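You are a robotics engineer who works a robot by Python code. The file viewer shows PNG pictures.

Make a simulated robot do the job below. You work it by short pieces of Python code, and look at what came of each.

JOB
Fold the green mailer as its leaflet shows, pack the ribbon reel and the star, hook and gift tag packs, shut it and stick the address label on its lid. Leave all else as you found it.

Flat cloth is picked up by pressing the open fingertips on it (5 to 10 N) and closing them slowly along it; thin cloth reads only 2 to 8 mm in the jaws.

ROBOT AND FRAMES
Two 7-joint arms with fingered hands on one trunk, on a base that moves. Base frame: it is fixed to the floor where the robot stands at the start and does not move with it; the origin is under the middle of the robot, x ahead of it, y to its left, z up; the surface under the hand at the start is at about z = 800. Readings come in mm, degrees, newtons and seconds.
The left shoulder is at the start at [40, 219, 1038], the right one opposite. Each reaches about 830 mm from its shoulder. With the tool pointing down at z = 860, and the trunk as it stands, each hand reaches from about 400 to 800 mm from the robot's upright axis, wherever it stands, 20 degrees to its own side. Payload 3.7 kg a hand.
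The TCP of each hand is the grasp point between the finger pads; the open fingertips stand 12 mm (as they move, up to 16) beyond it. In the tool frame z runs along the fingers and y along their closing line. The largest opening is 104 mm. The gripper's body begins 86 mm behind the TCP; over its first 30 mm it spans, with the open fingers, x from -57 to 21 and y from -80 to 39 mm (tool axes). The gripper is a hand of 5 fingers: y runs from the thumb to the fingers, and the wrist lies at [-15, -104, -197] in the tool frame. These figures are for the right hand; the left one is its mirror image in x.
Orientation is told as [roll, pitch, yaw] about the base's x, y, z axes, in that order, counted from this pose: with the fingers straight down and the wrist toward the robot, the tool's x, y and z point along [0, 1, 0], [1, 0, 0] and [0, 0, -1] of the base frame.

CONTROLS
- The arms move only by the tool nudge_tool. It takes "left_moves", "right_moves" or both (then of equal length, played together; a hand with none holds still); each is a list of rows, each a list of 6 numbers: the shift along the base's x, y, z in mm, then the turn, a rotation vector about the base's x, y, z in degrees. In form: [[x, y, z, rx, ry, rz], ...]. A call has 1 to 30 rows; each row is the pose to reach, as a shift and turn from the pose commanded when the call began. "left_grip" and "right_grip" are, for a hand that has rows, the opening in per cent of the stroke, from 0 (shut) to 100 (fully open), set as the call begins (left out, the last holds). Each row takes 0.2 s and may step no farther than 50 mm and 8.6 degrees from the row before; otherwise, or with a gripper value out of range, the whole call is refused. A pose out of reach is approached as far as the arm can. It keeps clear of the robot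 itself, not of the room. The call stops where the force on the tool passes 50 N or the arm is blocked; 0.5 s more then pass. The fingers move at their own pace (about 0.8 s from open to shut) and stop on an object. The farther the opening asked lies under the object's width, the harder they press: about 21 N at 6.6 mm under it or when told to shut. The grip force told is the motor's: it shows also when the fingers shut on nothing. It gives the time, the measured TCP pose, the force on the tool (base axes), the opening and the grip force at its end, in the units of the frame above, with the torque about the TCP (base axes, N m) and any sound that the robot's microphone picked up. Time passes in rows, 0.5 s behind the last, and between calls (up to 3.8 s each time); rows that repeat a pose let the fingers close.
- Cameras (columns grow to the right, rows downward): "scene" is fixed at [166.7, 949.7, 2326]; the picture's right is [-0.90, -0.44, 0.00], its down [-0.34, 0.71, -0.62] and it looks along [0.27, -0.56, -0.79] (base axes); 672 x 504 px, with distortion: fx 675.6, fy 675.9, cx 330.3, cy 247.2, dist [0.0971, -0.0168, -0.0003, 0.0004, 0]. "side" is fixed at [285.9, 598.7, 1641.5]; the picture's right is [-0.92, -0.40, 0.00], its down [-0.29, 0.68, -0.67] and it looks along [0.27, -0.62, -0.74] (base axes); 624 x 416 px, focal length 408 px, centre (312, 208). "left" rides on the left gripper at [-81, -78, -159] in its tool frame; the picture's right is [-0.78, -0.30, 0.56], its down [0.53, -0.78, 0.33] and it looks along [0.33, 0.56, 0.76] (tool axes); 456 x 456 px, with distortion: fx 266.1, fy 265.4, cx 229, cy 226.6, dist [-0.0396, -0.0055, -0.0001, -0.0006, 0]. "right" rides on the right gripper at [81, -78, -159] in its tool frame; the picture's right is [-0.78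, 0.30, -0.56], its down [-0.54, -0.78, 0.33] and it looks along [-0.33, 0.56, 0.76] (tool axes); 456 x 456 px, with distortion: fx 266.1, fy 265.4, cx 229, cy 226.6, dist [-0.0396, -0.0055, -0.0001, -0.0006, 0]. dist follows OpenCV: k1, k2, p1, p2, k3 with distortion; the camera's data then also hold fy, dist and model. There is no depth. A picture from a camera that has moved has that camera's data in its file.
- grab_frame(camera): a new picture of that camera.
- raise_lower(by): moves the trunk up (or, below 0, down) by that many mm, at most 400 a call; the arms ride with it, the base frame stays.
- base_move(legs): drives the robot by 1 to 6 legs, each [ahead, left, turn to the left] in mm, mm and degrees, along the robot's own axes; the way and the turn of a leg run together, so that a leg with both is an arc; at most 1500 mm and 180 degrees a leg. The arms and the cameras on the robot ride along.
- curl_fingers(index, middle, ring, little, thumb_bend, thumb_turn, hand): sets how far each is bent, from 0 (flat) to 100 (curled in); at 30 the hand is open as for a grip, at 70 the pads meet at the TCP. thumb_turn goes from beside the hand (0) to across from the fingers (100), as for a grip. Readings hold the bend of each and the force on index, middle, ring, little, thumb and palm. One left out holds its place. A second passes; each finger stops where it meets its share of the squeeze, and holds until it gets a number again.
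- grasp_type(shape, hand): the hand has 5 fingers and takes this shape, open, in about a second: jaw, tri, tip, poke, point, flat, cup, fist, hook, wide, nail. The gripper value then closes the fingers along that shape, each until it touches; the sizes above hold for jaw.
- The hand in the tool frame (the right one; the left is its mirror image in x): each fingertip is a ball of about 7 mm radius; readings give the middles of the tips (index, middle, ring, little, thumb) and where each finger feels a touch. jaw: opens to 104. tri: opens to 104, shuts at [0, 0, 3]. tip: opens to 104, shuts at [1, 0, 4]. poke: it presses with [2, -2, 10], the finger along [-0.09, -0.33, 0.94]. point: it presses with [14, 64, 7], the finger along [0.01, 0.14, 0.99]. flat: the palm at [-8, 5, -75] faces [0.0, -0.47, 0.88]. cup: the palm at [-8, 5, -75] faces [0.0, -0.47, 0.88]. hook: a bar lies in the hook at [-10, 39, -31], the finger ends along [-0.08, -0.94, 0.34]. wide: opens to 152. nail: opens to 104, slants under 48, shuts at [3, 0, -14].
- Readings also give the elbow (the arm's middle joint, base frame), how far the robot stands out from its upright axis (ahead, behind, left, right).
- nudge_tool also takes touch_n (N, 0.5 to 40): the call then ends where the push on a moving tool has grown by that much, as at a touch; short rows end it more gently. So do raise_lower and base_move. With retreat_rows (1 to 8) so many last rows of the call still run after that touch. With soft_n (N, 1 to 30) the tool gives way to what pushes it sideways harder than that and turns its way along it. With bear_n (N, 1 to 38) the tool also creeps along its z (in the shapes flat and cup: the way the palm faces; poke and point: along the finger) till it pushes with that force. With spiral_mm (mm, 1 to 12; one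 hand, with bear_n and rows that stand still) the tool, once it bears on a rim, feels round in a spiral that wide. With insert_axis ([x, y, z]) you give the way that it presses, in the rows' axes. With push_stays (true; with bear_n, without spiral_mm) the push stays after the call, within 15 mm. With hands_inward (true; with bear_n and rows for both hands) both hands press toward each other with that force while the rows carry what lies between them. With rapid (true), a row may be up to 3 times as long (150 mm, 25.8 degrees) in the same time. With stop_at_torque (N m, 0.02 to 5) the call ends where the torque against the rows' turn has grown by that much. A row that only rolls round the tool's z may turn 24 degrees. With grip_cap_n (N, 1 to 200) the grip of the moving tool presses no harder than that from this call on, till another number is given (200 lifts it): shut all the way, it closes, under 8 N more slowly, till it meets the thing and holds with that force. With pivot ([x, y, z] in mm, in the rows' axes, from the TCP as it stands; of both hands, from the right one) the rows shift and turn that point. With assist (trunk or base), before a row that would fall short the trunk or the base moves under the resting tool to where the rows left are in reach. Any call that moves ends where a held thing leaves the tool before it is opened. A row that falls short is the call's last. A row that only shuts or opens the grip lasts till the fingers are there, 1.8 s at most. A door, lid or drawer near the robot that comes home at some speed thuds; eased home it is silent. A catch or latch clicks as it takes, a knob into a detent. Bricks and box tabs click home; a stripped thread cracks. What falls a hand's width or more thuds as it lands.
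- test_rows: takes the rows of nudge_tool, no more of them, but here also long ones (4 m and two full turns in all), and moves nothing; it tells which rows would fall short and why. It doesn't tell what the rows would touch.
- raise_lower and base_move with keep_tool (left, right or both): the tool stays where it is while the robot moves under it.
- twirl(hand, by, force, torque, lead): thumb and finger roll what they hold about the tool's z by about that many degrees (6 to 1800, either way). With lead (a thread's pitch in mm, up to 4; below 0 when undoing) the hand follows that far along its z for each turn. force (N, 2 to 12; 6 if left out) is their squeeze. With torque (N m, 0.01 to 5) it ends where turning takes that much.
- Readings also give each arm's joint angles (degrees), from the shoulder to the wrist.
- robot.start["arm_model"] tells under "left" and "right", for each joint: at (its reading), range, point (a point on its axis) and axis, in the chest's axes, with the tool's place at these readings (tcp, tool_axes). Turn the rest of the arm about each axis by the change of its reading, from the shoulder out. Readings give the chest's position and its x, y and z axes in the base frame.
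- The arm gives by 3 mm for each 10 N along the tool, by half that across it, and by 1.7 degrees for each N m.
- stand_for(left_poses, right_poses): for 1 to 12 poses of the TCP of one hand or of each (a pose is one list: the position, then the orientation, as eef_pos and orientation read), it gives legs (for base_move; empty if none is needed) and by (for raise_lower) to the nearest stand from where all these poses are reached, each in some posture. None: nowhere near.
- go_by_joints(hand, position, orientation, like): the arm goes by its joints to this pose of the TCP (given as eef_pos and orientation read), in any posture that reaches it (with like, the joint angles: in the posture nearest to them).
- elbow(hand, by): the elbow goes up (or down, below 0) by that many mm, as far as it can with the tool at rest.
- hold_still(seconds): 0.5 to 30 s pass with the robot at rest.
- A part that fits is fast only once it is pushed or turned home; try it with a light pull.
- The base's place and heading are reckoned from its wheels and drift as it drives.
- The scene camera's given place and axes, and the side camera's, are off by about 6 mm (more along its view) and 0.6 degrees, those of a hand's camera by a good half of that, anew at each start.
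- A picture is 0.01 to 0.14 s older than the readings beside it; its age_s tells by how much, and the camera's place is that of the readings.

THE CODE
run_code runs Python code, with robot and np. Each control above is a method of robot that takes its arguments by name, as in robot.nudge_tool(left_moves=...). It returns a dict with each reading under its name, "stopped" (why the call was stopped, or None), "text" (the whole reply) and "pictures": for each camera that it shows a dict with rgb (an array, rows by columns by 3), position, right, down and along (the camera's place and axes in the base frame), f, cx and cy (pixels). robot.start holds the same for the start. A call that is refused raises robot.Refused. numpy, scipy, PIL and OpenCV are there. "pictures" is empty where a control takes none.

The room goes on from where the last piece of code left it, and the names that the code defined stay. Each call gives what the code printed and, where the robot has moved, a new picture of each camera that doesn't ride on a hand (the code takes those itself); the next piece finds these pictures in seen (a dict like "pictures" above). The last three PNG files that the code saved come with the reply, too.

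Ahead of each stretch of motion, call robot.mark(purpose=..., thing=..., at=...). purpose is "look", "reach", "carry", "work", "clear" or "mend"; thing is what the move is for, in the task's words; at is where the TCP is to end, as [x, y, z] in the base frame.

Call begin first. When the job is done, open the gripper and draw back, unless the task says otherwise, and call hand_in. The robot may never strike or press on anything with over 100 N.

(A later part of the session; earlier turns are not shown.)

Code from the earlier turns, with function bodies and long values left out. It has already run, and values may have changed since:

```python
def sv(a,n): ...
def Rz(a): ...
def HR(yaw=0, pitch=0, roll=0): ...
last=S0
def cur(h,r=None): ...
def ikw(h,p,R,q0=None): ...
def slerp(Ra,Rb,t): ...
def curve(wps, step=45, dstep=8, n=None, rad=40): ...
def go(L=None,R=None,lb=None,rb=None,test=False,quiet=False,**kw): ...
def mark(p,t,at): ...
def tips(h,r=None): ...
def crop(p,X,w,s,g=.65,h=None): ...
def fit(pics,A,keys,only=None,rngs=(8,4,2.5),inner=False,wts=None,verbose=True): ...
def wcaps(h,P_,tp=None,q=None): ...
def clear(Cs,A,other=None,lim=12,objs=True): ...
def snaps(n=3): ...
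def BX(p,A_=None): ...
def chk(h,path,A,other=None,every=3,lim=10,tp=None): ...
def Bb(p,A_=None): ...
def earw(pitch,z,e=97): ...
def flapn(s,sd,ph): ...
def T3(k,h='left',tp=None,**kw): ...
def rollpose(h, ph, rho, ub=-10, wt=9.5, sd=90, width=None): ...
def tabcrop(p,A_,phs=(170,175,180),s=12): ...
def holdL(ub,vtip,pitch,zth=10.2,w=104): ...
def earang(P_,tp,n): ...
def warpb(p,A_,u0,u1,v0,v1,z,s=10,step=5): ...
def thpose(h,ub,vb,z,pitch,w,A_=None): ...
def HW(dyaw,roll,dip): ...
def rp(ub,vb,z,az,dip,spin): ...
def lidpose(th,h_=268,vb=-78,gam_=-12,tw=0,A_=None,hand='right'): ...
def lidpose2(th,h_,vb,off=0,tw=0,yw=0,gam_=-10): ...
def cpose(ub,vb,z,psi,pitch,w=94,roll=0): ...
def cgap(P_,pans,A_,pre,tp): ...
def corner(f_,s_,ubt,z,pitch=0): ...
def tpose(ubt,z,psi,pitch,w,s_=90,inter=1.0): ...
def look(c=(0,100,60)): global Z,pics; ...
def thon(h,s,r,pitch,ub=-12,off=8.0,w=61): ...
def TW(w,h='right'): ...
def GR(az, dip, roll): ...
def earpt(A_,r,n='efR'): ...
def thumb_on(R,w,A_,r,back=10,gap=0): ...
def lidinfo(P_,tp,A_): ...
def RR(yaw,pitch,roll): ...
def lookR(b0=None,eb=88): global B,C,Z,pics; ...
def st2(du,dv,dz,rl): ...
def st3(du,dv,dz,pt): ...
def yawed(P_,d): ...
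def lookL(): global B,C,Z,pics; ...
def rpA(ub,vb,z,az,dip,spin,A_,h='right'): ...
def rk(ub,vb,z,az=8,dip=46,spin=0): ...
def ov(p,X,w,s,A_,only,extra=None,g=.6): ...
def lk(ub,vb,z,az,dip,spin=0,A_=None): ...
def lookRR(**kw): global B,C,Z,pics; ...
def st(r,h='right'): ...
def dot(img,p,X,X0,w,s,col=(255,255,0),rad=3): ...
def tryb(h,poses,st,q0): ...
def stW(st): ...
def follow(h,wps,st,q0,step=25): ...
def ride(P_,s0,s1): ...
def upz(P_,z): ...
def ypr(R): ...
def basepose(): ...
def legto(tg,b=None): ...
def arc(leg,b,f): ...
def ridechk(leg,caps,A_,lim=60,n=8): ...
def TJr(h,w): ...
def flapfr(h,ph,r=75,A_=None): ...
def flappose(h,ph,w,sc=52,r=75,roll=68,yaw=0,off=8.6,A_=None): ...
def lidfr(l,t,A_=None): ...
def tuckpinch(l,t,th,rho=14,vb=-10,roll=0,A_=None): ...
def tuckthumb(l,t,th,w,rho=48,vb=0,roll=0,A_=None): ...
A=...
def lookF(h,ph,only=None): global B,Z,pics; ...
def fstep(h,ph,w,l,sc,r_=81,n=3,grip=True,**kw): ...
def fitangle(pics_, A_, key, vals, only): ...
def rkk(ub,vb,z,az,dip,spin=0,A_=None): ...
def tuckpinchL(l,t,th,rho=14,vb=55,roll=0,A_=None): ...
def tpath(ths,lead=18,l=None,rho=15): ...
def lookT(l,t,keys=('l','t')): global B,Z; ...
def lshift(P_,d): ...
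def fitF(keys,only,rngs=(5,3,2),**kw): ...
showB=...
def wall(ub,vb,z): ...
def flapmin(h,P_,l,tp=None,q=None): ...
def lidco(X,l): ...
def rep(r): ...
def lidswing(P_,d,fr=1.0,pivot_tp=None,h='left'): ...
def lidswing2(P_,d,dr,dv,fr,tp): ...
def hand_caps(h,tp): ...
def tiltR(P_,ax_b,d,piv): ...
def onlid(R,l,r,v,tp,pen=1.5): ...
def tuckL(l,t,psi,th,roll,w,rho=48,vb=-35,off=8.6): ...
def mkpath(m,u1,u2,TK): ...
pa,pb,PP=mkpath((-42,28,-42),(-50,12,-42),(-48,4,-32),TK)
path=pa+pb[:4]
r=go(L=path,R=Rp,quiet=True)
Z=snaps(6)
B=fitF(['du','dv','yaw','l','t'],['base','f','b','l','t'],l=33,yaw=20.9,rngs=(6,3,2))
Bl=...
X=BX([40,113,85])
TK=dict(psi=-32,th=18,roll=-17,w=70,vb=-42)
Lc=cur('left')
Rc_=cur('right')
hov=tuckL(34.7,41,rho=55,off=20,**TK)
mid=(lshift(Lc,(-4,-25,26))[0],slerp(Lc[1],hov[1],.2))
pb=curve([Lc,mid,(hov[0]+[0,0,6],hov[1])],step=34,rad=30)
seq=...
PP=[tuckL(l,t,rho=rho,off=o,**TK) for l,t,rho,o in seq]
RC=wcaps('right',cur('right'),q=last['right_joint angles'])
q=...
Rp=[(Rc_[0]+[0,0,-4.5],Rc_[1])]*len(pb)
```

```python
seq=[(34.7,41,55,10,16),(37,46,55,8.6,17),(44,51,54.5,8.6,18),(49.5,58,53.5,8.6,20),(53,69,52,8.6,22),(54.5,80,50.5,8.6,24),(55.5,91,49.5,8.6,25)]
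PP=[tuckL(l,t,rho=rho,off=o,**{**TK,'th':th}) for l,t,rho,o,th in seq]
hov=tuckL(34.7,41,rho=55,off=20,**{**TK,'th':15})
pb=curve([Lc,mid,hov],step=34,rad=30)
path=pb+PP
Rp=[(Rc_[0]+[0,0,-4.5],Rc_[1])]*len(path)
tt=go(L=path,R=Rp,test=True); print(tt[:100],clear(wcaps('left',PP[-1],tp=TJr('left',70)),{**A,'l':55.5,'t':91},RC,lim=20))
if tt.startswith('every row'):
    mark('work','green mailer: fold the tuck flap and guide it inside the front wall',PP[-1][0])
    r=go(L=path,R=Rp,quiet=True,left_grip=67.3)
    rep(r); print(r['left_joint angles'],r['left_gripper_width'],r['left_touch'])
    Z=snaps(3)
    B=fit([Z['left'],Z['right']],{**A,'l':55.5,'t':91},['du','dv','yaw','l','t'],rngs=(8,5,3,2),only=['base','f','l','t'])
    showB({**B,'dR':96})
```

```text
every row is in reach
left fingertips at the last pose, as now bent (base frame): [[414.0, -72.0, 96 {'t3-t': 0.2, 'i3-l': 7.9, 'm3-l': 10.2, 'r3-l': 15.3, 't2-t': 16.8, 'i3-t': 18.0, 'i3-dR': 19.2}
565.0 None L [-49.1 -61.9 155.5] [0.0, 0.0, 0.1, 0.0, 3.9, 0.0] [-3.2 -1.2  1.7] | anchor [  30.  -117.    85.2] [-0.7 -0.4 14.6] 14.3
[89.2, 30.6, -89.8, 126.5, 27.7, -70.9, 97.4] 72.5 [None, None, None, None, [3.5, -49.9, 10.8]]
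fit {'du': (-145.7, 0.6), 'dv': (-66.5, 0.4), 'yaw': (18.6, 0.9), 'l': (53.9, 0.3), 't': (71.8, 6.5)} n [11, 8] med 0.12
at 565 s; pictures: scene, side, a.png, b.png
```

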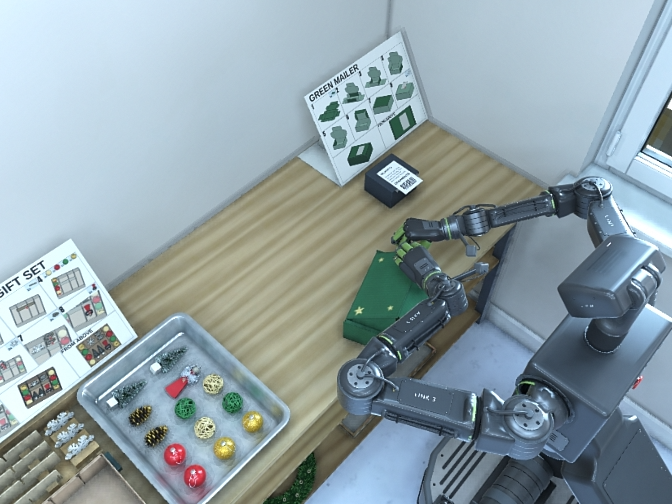

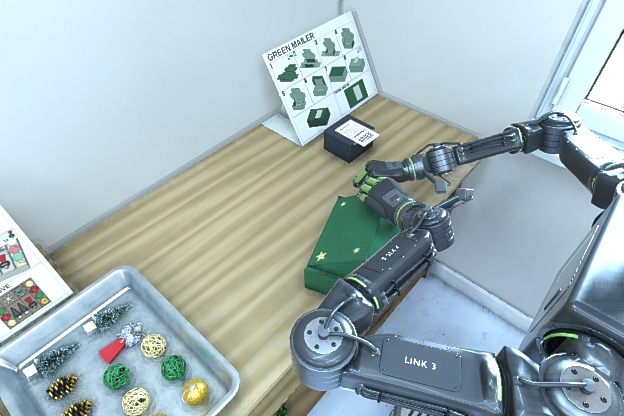

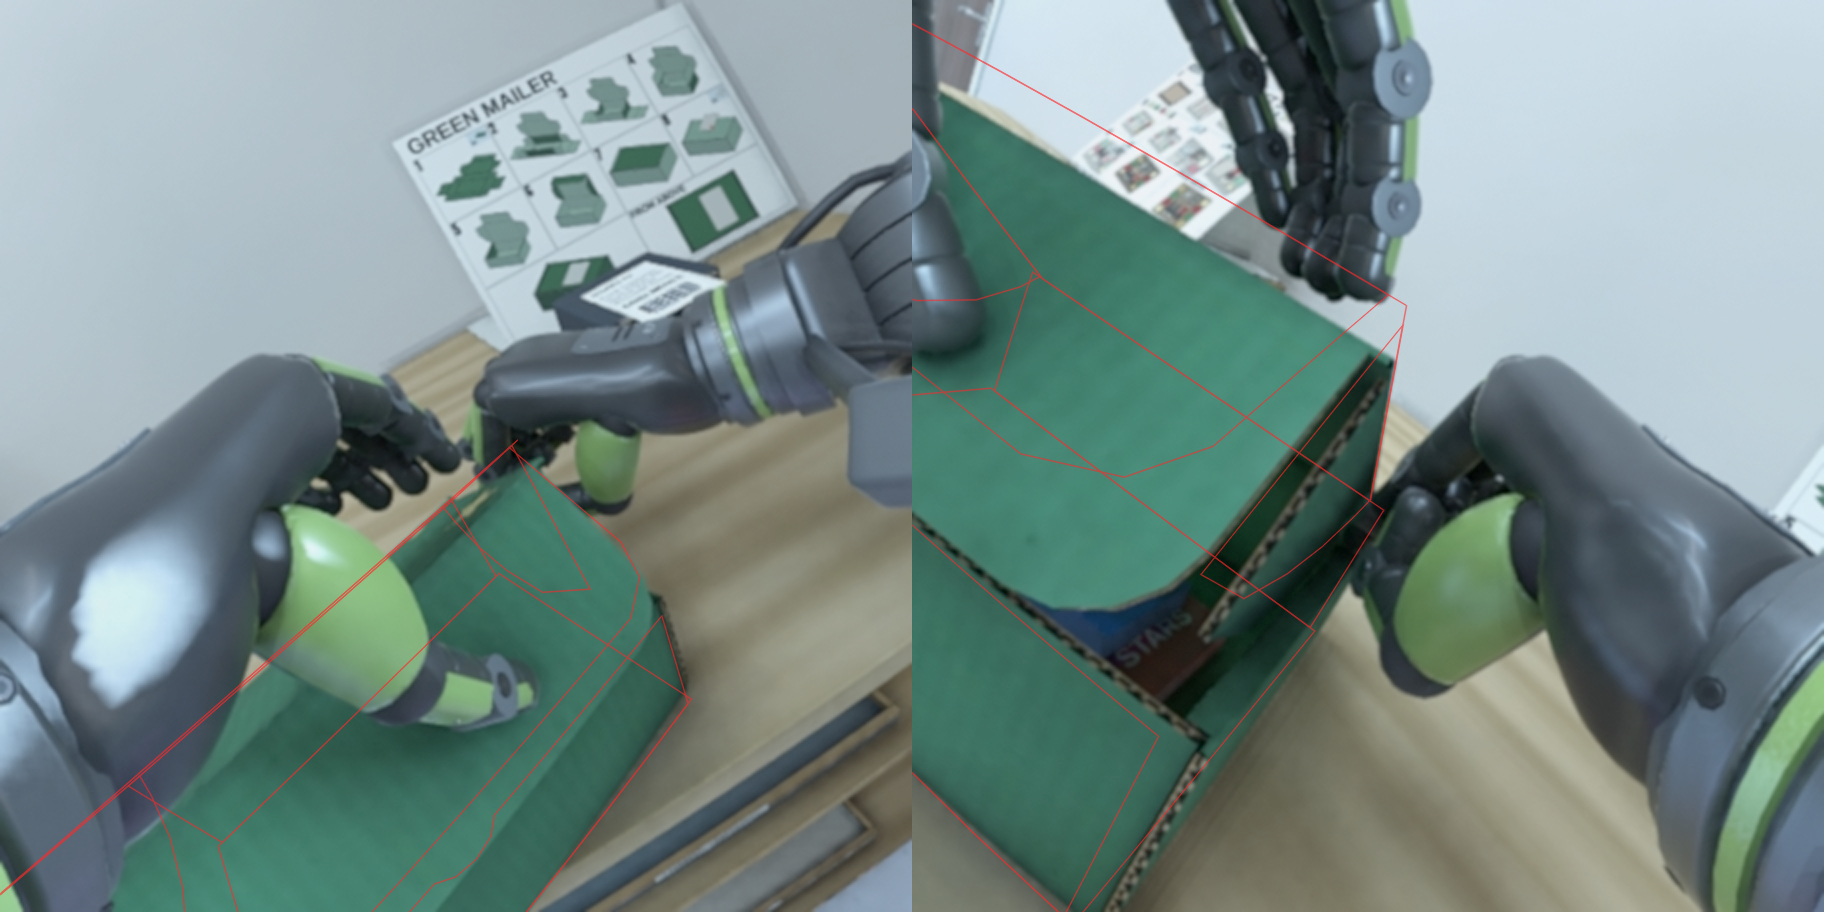

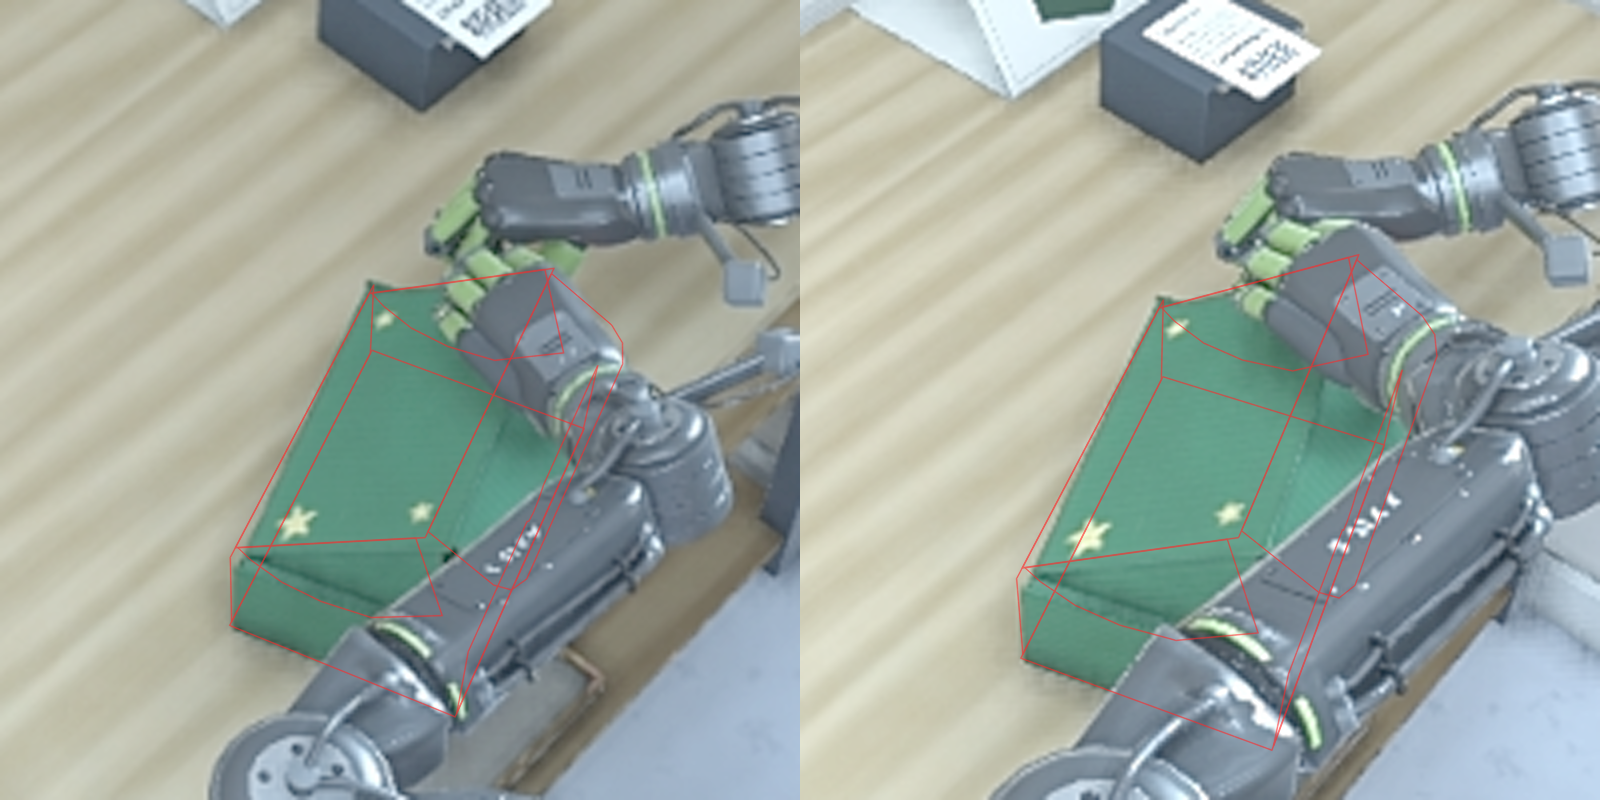

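```python
Z=snaps(6)
for l0,t0 in ((59,82),(60,78),(58,86)):
    B=fit([Z['left'],Z['right']],{**A,'l':l0,'t':t0},['l','t'],rngs=(6,3,2),only=['l','t'])
B1=fit([Z['right']],{**A,'l':59,'t':82},['du','dv','yaw'],rngs=(6,3,2),only=['base','f'])
B2=fitF(['du','dv','yaw','l'],['base','b','l'],l=59,t=82,rngs=(4,3,2))
def tuckco(X,l,t):
    H,K,ev,el,nl,et,nt=lidfr(l,t); d=np.array(X)-K; return np.array([d@et,d@ev,d@nt])
print(Bb(tips('left')[4]).round(1),[(l,t,tuckco(tips('left')[4],l,t).round(1)) for l,t in ((55.5,91),(59,82),(B['l'],B['t']))])
showB({**A,'l':B['l'],'t':B['t'],'dR':97})
```

```text
fit {'l': (58.8, 0.1), 't': (76.9, 2.1)} n [17, 30] med 0.25
fit {'l': (58.8, 0.1), 't': (77.0, 2.1)} n [17, 30] med 0.25
fit {'l': (58.8, 0.1), 't': (77.1, 2.0)} n [17, 30] med 0.25
fit {'du': (-145.1, 9.0), 'dv': (-68.6, 9.0), 'yaw': (22.0, 9.0)} n [0] med 0.0
fit {'du': (-142.6, 0.3), 'dv': (-64.4, 0.6), 'yaw': (21.1, 0.2), 'l': (56.7, 1.3)} n [47, 46] med 0.02
[-86.  -41.6 134.8] [(55.5, 91, array([ 52.5, -41.6,  16. ])), (59, 82, array([ 44.5, -41.6,  11.9])), (58.804108827337444, 77.06910750923579, array([ 45.9, -41.6,   7.8]))]
at 565 s; pictures: a.png, b.png
```

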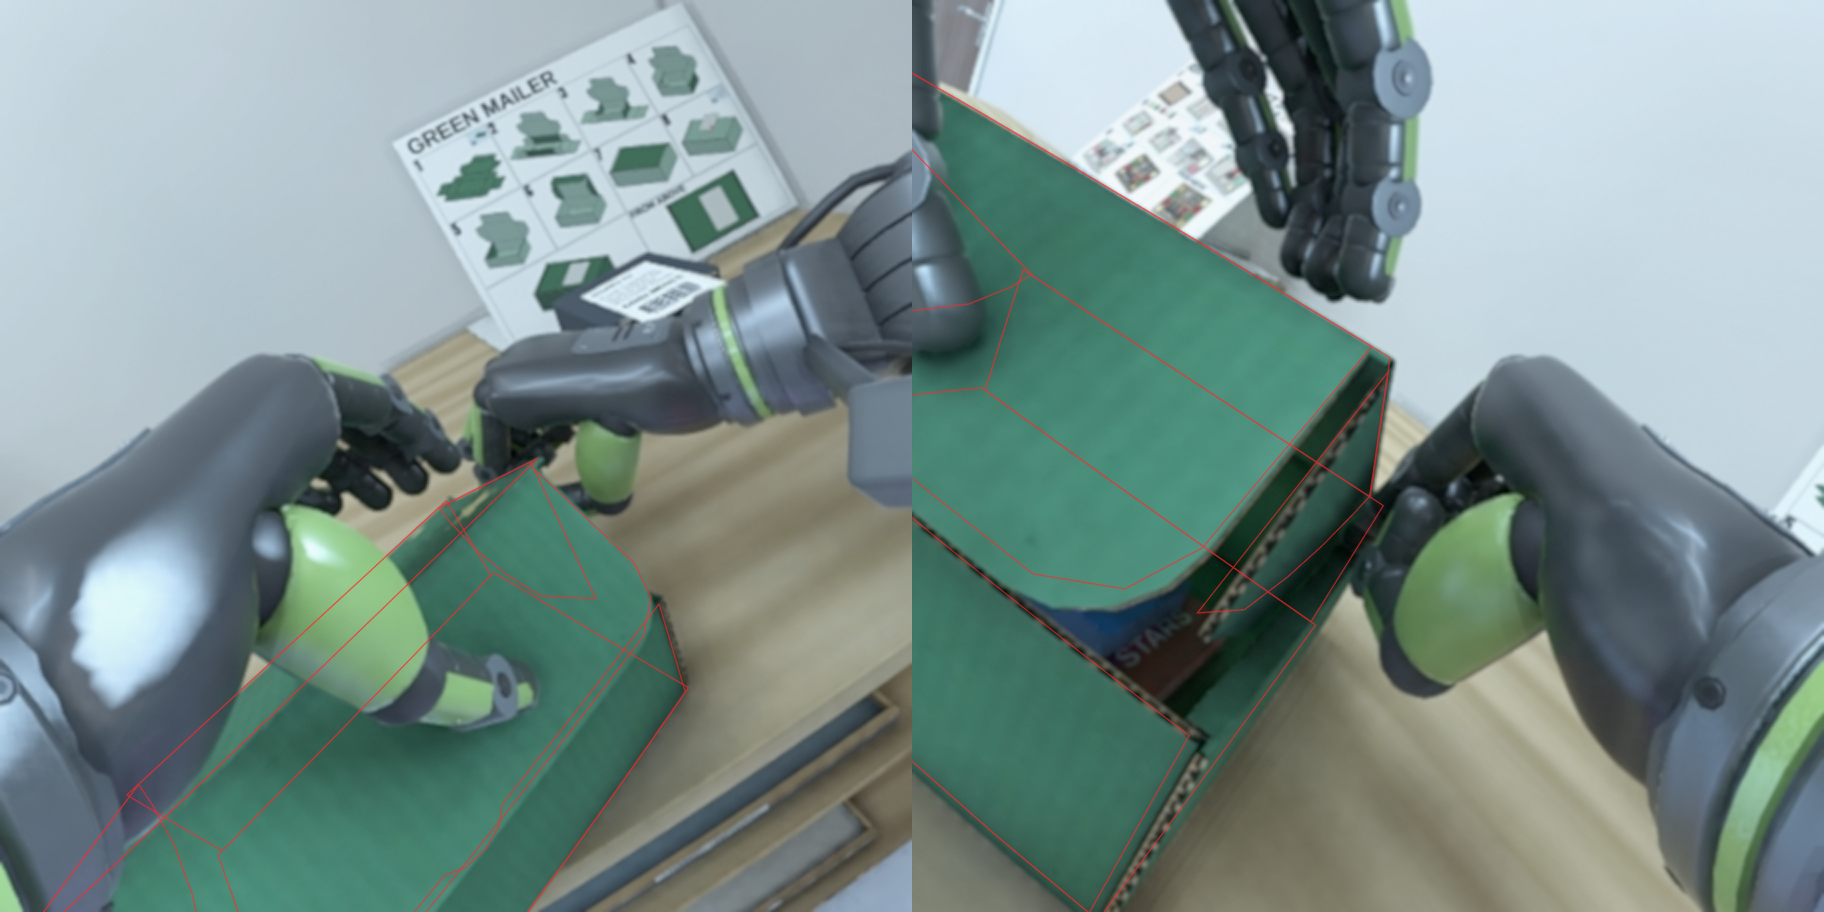

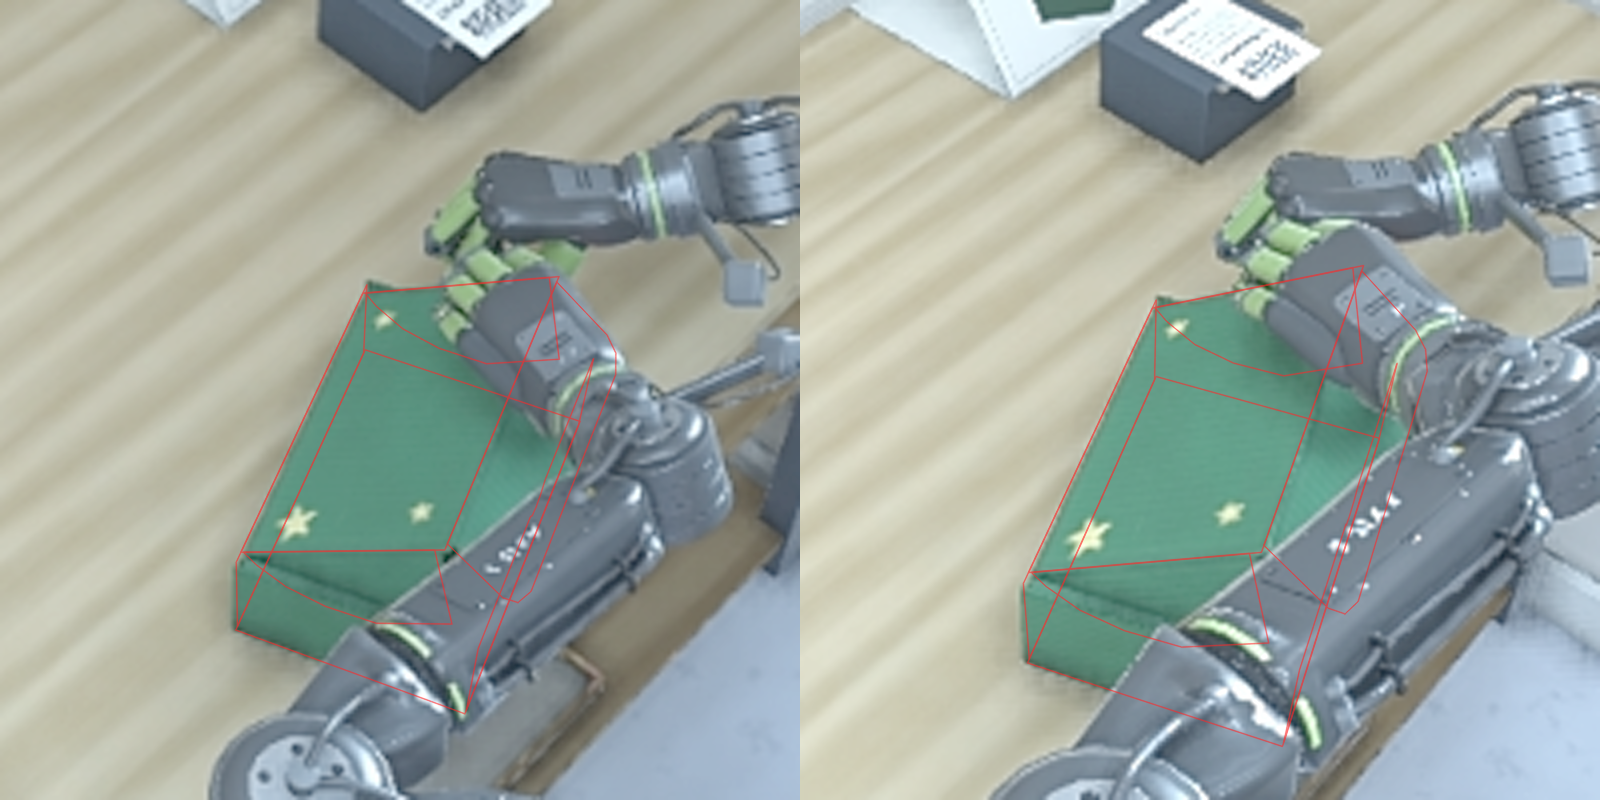

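```python
A.update(l=58.8,t=78)
def thumbpt(l,t,rho,vb=-41.6,off=8.6):
    H,K,ev,el,nl,et,nt=lidfr(l,t); return K+rho*et+off*nt+vb*ev
Lc=cur('left'); T0=thumbpt(58.8,78,45.8); print((tips('left')[4]-T0).round(1))
seq=[(58.3,85,45),(57.8,92,44.2),(57.5,98,43.5),(57.7,103,43)]
path=[(Lc[0]+thumbpt(*s)-T0,Lc[1]) for s in seq]
for s,P_ in zip(seq,path): print(Bb(P_[0]).round(1),clear(wcaps('left',P_),{**A,'l':s[0],'t':s[1]},RC,lim=16))
tt=go(L=path,test=True); print(tt[:30])
if tt.startswith('every row'):
    r=go(L=path,quiet=True)
    rep(r); print(r['left_gripper_width'],r['left_touch'],Bb(tips('left')[4]).round(1))
    Z=snaps(4)
    B=fit([Z['left'],Z['right']],{**A,'l':58,'t':100},['l','t'],rngs=(8,5,3,2),only=['l','t'])
    print(tuckco(tips('left')[4],B['l'],B['t']).round(1))
    B2=fitF(['du','dv','yaw','l'],['base','b','l'],l=58,t=100,rngs=(4,3,2))
    showB({**B,'dR':97})
```

```text
[ 0.1 -0.  -0.1]
[-44.7 -61.9 153.1] {'t3-t': 0.1, 'i3-l': 14.6}
[-39.9 -61.9 151.1] {'t3-t': 0.1, 'i3-l': 14.5, 't2-t': 14.9}
[-35.7 -61.9 149.5] {'t3-t': 0.1, 't2-t': 13.7, 'i3-l': 14.9}
[-32.5 -61.9 147.2] {'t3-t': 0.1, 't2-t': 12.4, 'i3-l': 15.2, 'i3-OTHER': 15.8}
every row is in reach
left fin
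566.3 None L [-33.9 -62.6 148.6] [0.0, 0.1, 0.1, 0.0, 4.6, 0.0] [-4.   0.4  3.2] | anchor [  30.6 -118.    85.7] [-1.  -0.4 15.1] 14.7
67.9 [None, None, None, None, [4.8, -38.6, 5.5]] [-64.6 -43.5 129.2]
fit {'l': (56.4, 0.1), 't': (109.1, 2.2)} n [13, 20] med 0.18
[ 41.7 -43.5   9.3]
fit {'du': (-141.3, 0.3), 'dv': (-63.7, 0.6), 'yaw': (21.0, 0.2), 'l': (52.2, 2.2)} n [47, 46] med 0.02
at 566 s; pictures: scene, side, a.png, b.png
```

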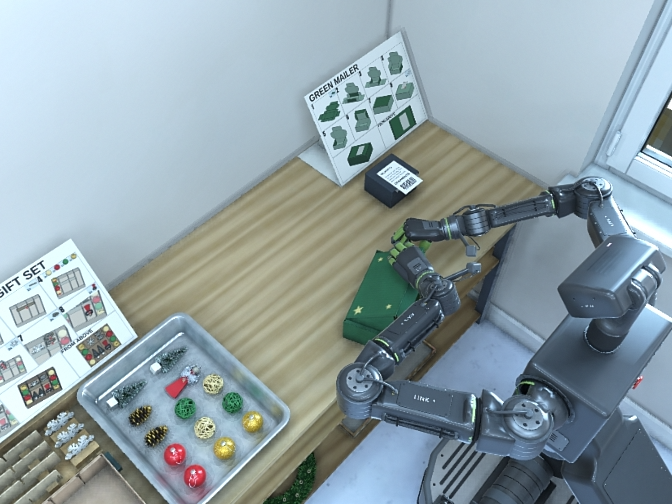

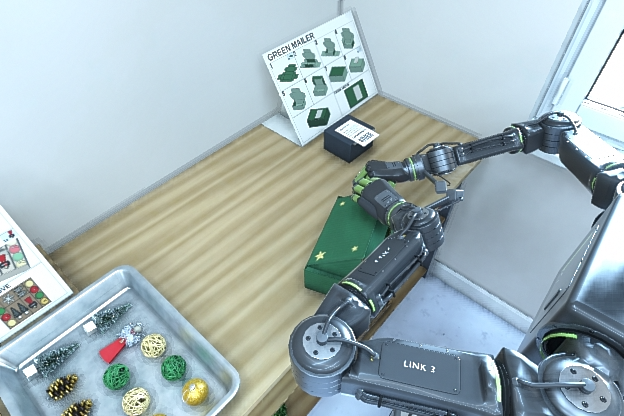

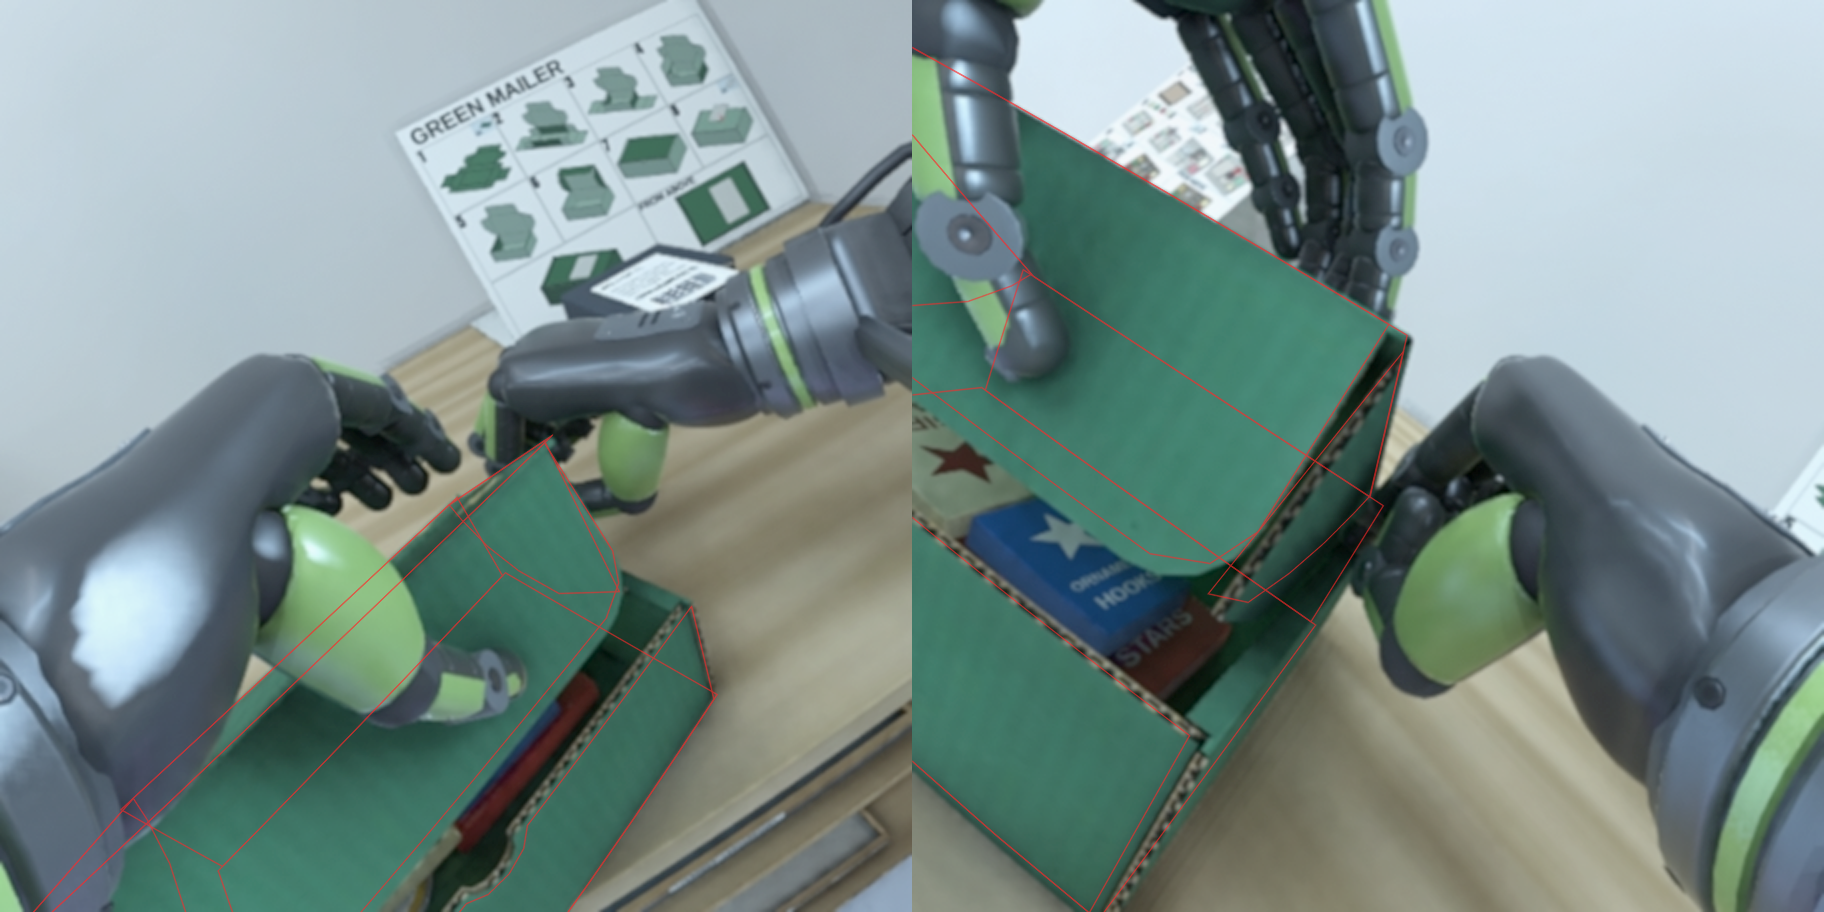

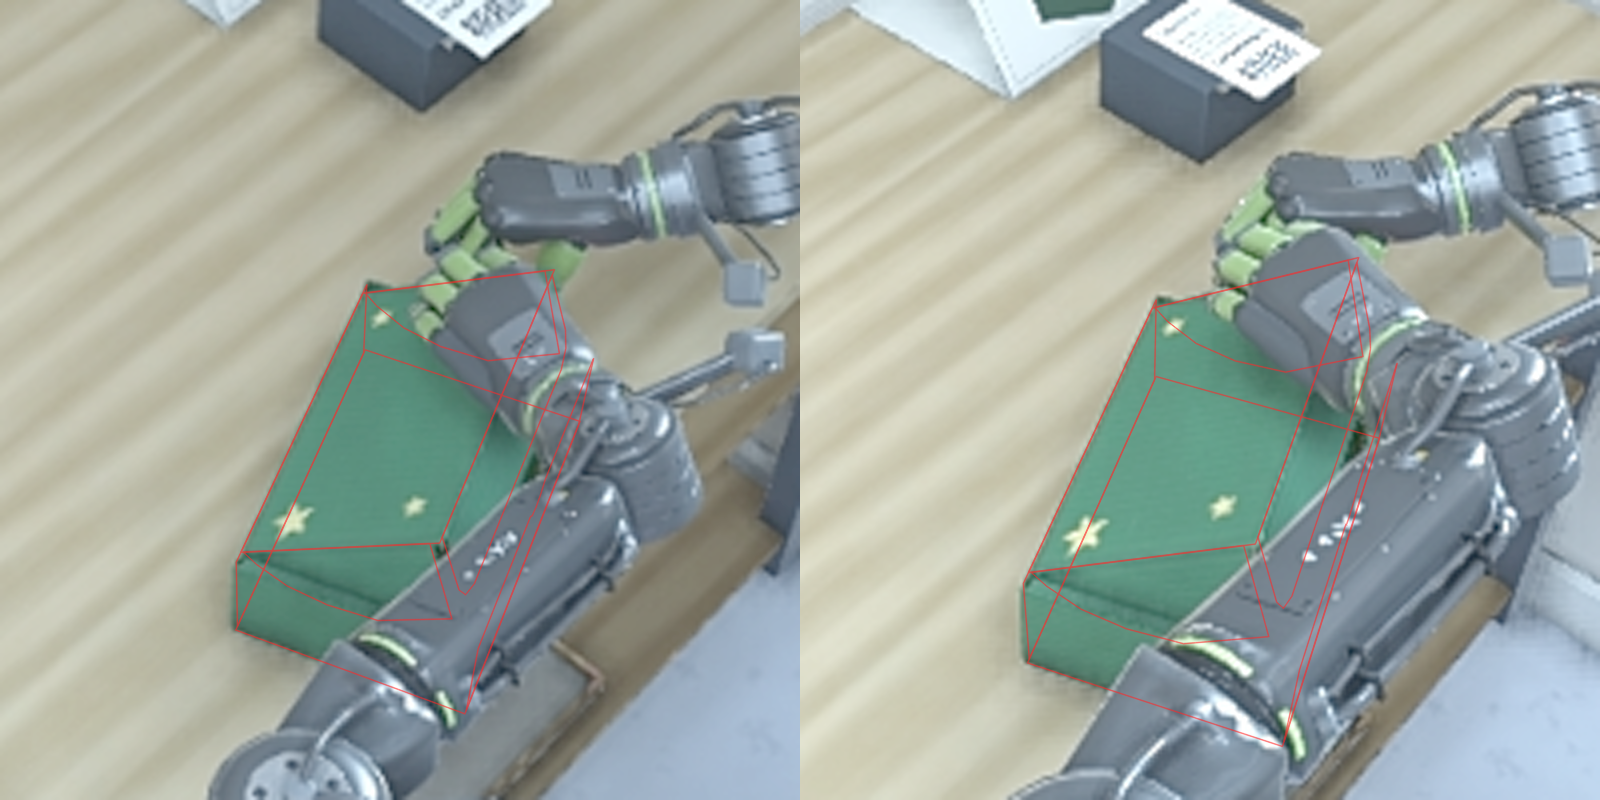

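```python
A.update(l=56.4,t=108)
Lc=cur('left'); T0=thumbpt(56.4,108,41.7)
seq=[(59.5,107,41.8),(62.5,106,42),(65.5,105,42),(68,103.5,42.2),(70.5,101.5,42.4)]
path=[(Lc[0]+thumbpt(*s)-T0,Lc[1]) for s in seq]
for s,P_ in zip(seq,path):
    H,K,ev,el,nl,et,nt=lidfr(s[0],s[1]); print(Bb(P_[0]).round(1),'tip',Bb(K+71*et).round(1),clear(wcaps('left',P_,q=ikw('left',*P_)[0]),{**A,'l':s[0],'t':s[1]},RC,lim=14))
tt=go(L=path,test=True); print(tt[:30])
if tt.startswith('every row'):
    mark('work','green mailer: slide the tuck flap in behind the front wall',path[-1][0])
    r=go(L=path,quiet=True,touch_n=5)
    rep(r); print(r['left_gripper_width'],r['left_touch'],Bb(tips('left')[4]).round(1))
    Z=snaps(4)
    B=fit([Z['left'],Z['right']],{**A,'l':70,'t':101},['l','t'],rngs=(8,5,3,2),only=['l','t'])
    print(tuckco(tips('left')[4],B['l'],B['t']).round(1))
    showB({**B,'dR':97})
```

```text
[-37.1 -62.6 140.9] tip [-67.2   0.   91.2] {'t3-t': 0.1, 'i3-l': 11.0, 'm3-l': 12.2, 't2-t': 12.7}
[-39.9 -62.6 133.2] tip [-68.9   0.   83.7] {'t3-t': 0.1, 'i3-l': 8.9, 'm3-l': 9.6, 't2-t': 12.2}
[-42.2 -62.6 125.6] tip [-70.2  -0.   76.2] {'t3-t': 0.1, 'i3-l': 6.9, 'm3-l': 7.0, 't2-t': 11.6, 'r3-l': 11.7}
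[-44.4 -62.6 119.1] tip [-71.8  -0.   69.9] {'t3-t': 0.1, 'm3-l': 4.5, 'i3-l': 4.8, 'r3-l': 8.7, 't2-t': 11.4, 't3-f': 12.5}
[-46.6 -62.6 112.6] tip [-73.7  -0.   63.7] {'t3-t': 0.1, 'm3-l': 1.9, 'i3-l': 2.7, 'r3-l': 5.7, 't3-f': 5.8, 't2-t': 11.2}
every row is in reach
left fin
568.3 None L [-43.2 -62.9 111.5] [0.8, 0.5, 0.2, 0.0, 2.2, 0.1] [-2.2 -0.1  3.5] | anchor [  30.5 -116.6   83. ] [ 4.8 -0.4 15.9] 18.3
72.5 [[-6.1, 36.7, 7.8], [11.5, 37.0, 8.6], None, None, [3.7, -38.1, 5.8]] [-76.2 -43.7  90.4]
fit {'l': (68.3, 0.1), 't': (105.1, 2.2)} n [4, 24] med 0.12
[ 50.6 -43.7   9.5]
at 569 s; pictures: scene, side, a.png, b.png
```

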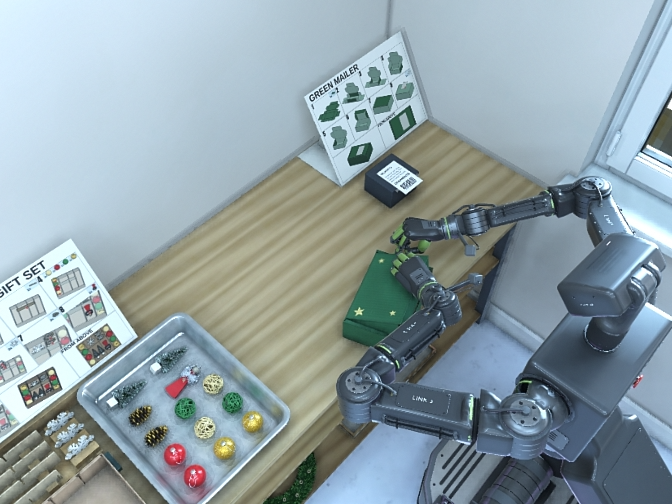

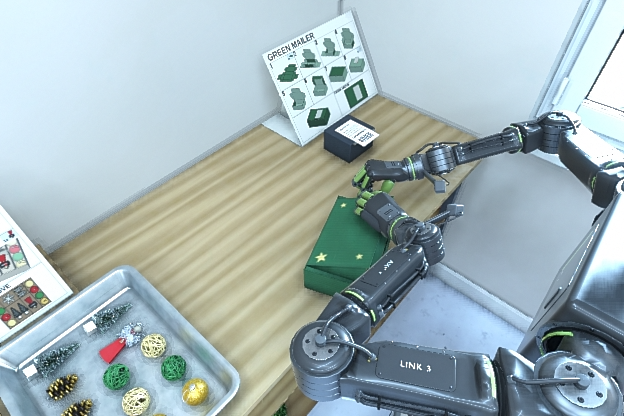

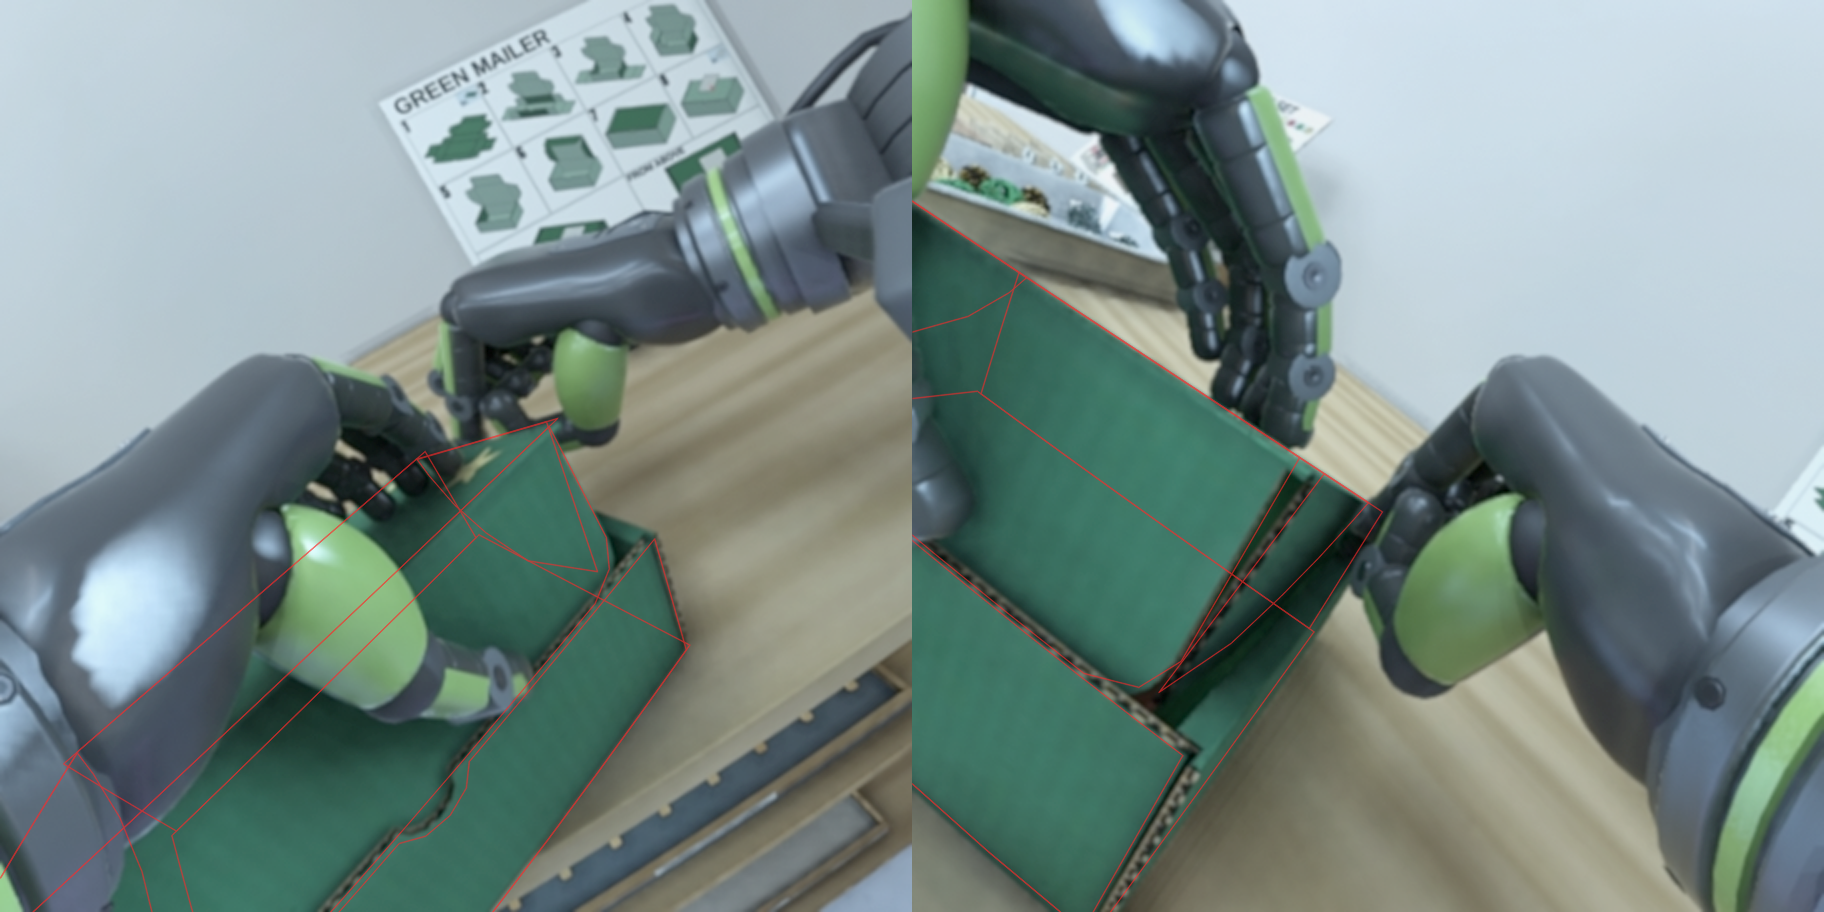

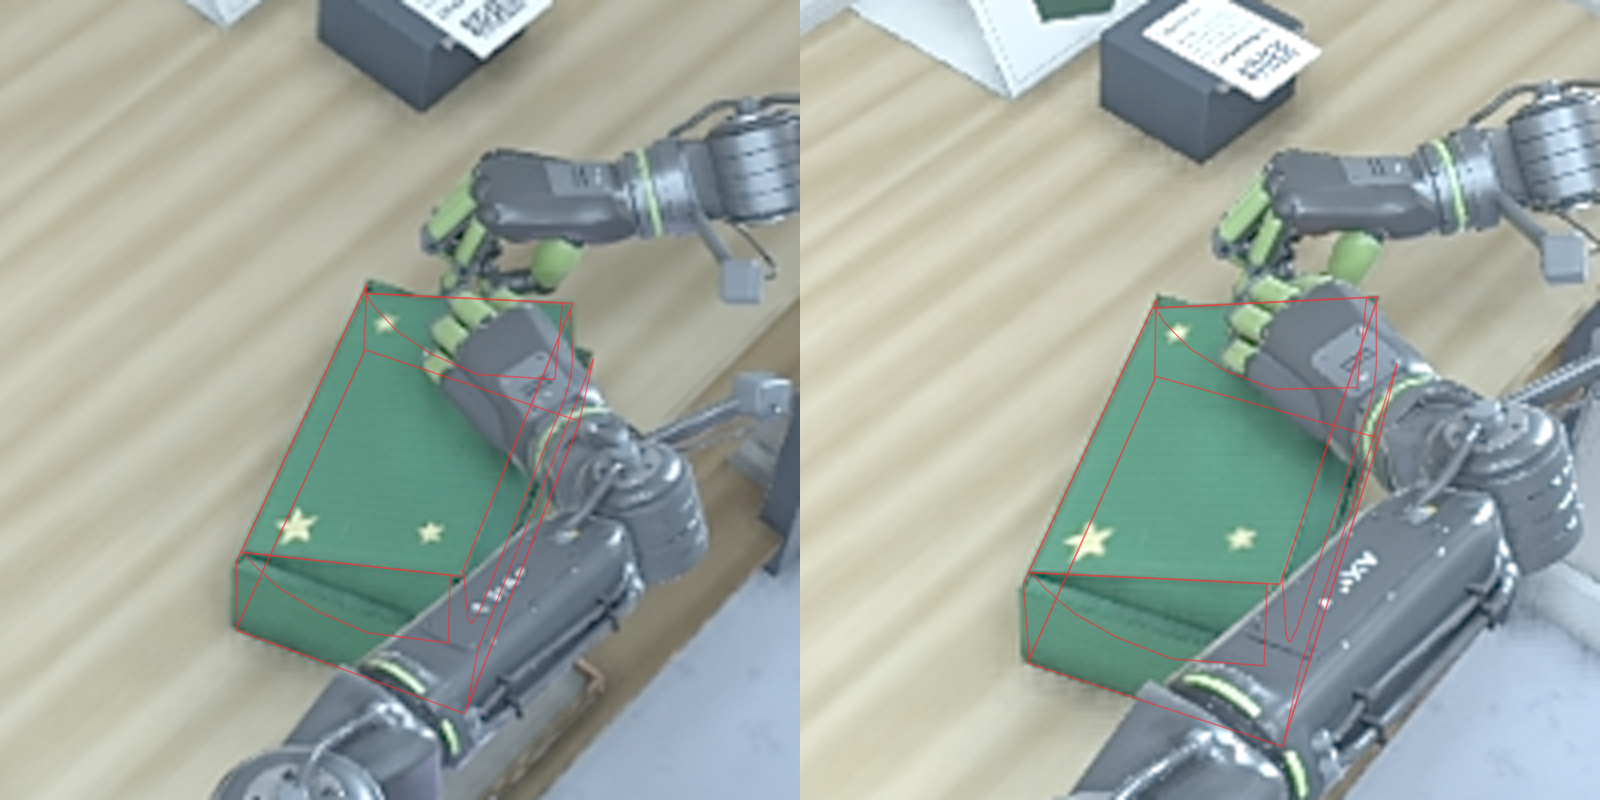

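```python
A.update(l=68.3,t=104)
Lc=cur('left'); Rc_=cur('right'); tpL=np.array(last['left_fingertips'])
c0=lidco(np.array(tips('left')),68.3); print(c0.round(1).tolist(),ypr(Rz(-A['yaw'])@Lc[1]))
Re=HR(A['yaw']-30,2,-9)
pen0=8.2-c0[:3,2].min(); print(pen0)
ls=[68.8,69.5,73,77,81,85,88,90.5,92.5,94]
path=[]
for l in ls:
    s=np.clip((l-68.3)/(90-68.3),0,1)
    P_=onlid(slerp(Lc[1],Re,s),l,c0[0,0]-2*s,c0[0,1],tpL,pen=pen0); path.append(P_)
    t=104 if l<70 else 178-l+(-3 if l<80 else 2)
    q,e,m,_=ikw('left',*P_)
    print(l,Bb(P_[0]).round(1),'thumb',Bb(P_[0]+P_[1]@tpL[4]).round(1),'m%.0f'%m,clear(wcaps('left',P_,q=q),{**A,'l':l,'t':t},lim=8))
Rp=[lshift(Rc_,d) for d in ((0,-1.5,6),(0,-10,10),(1,-24,15),(3,-42,22),(6,-60,30))]
print(go(L=path,R=Rp,test=True)[:200])
```

```text
[[105.8, -88.3, 6.5], [95.0, -76.7, 7.0], [87.1, -60.3, 7.7], [82.6, -45.2, 17.2], [148.1, -43.7, -51.3]] [-32.  24. -17.]
1.7124978241235045
68.8 [-43.7 -62.9 111. ] thumb [-76.9 -43.5  90.3] m20 {'i3-l': -1.7, 'm3-l': -1.3, 'r3-l': -0.6, 't3-t': 0.9, 't3-f': 3.0}
69.5 [-44.3 -62.8 110.3] thumb [-77.8 -43.3  90.1] m20 {'i3-l': -1.7, 'm3-l': -1.4, 'r3-l': -0.8, 't3-t': 1.9, 't3-f': 2.7}
73 [-47.4 -62.4 107.2] thumb [-81.9 -42.3  89.4] m21 {'m3-l': -1.7, 'i3-l': -1.5, 'r3-l': -1.1, 't3-f': 2.5, 't3-t': 4.9}
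77 [-50.3 -62.2 103.7] thumb [-85.8 -41.6  88.8] m23 {'m3-l': -1.7, 'r3-l': -1.1, 'i3-l': -0.9, 't3-f': 3.9, 't3-t': 6.9}
81 [-52.6 -62.2 100.1] thumb [-89.  -41.2  88.2] m25 {'m3-l': -1.7, 'r3-l': -1.0, 'i3-l': -0.4, 't3-f': 5.6}
85 [-54.4 -62.3  96.4] thumb [-91.6 -41.2  87.5] m28 {'m3-l': -1.7, 'r3-l': -0.8, 'i3-l': -0.1, 't3-f': 7.2}
88 [-55.3 -62.6  93.5] thumb [-93.  -41.5  86.9] m30 {'m3-l': -1.7, 'r3-l': -0.6, 'i3-l': 0.2}
90.5 [-55.8 -62.8  90.7] thumb [-93.8 -41.8  85.6] m32 {'m3-l': -1.7, 'r3-l': -0.5, 'i3-l': 0.4}
92.5 [-56.2 -62.8  87.4] thumb [-94.1 -41.8  82.3] m32 {'m3-l': -1.7, 'r3-l': -0.7, 'i3-l': 0.7, 't3-f': 7.5}
94 [-56.3 -62.8  84.9] thumb [-94.2 -41.8  79.8] m32 {'m3-l': -1.7, 'r3-l': -0.9, 'i3-l': 0.9, 't3-f': 7.4}
every row is in reach
left fingertips at the last pose, as now bent (base frame): [[414.0, -76.0, 882.0], [424.0, -62.0, 880.0], [428.0, -44.0, 881.0], [435.0, -30.0, 891.0], [344.0, -33.0, 879.0]]
ri
at 569 s; pictures: scene, side
```

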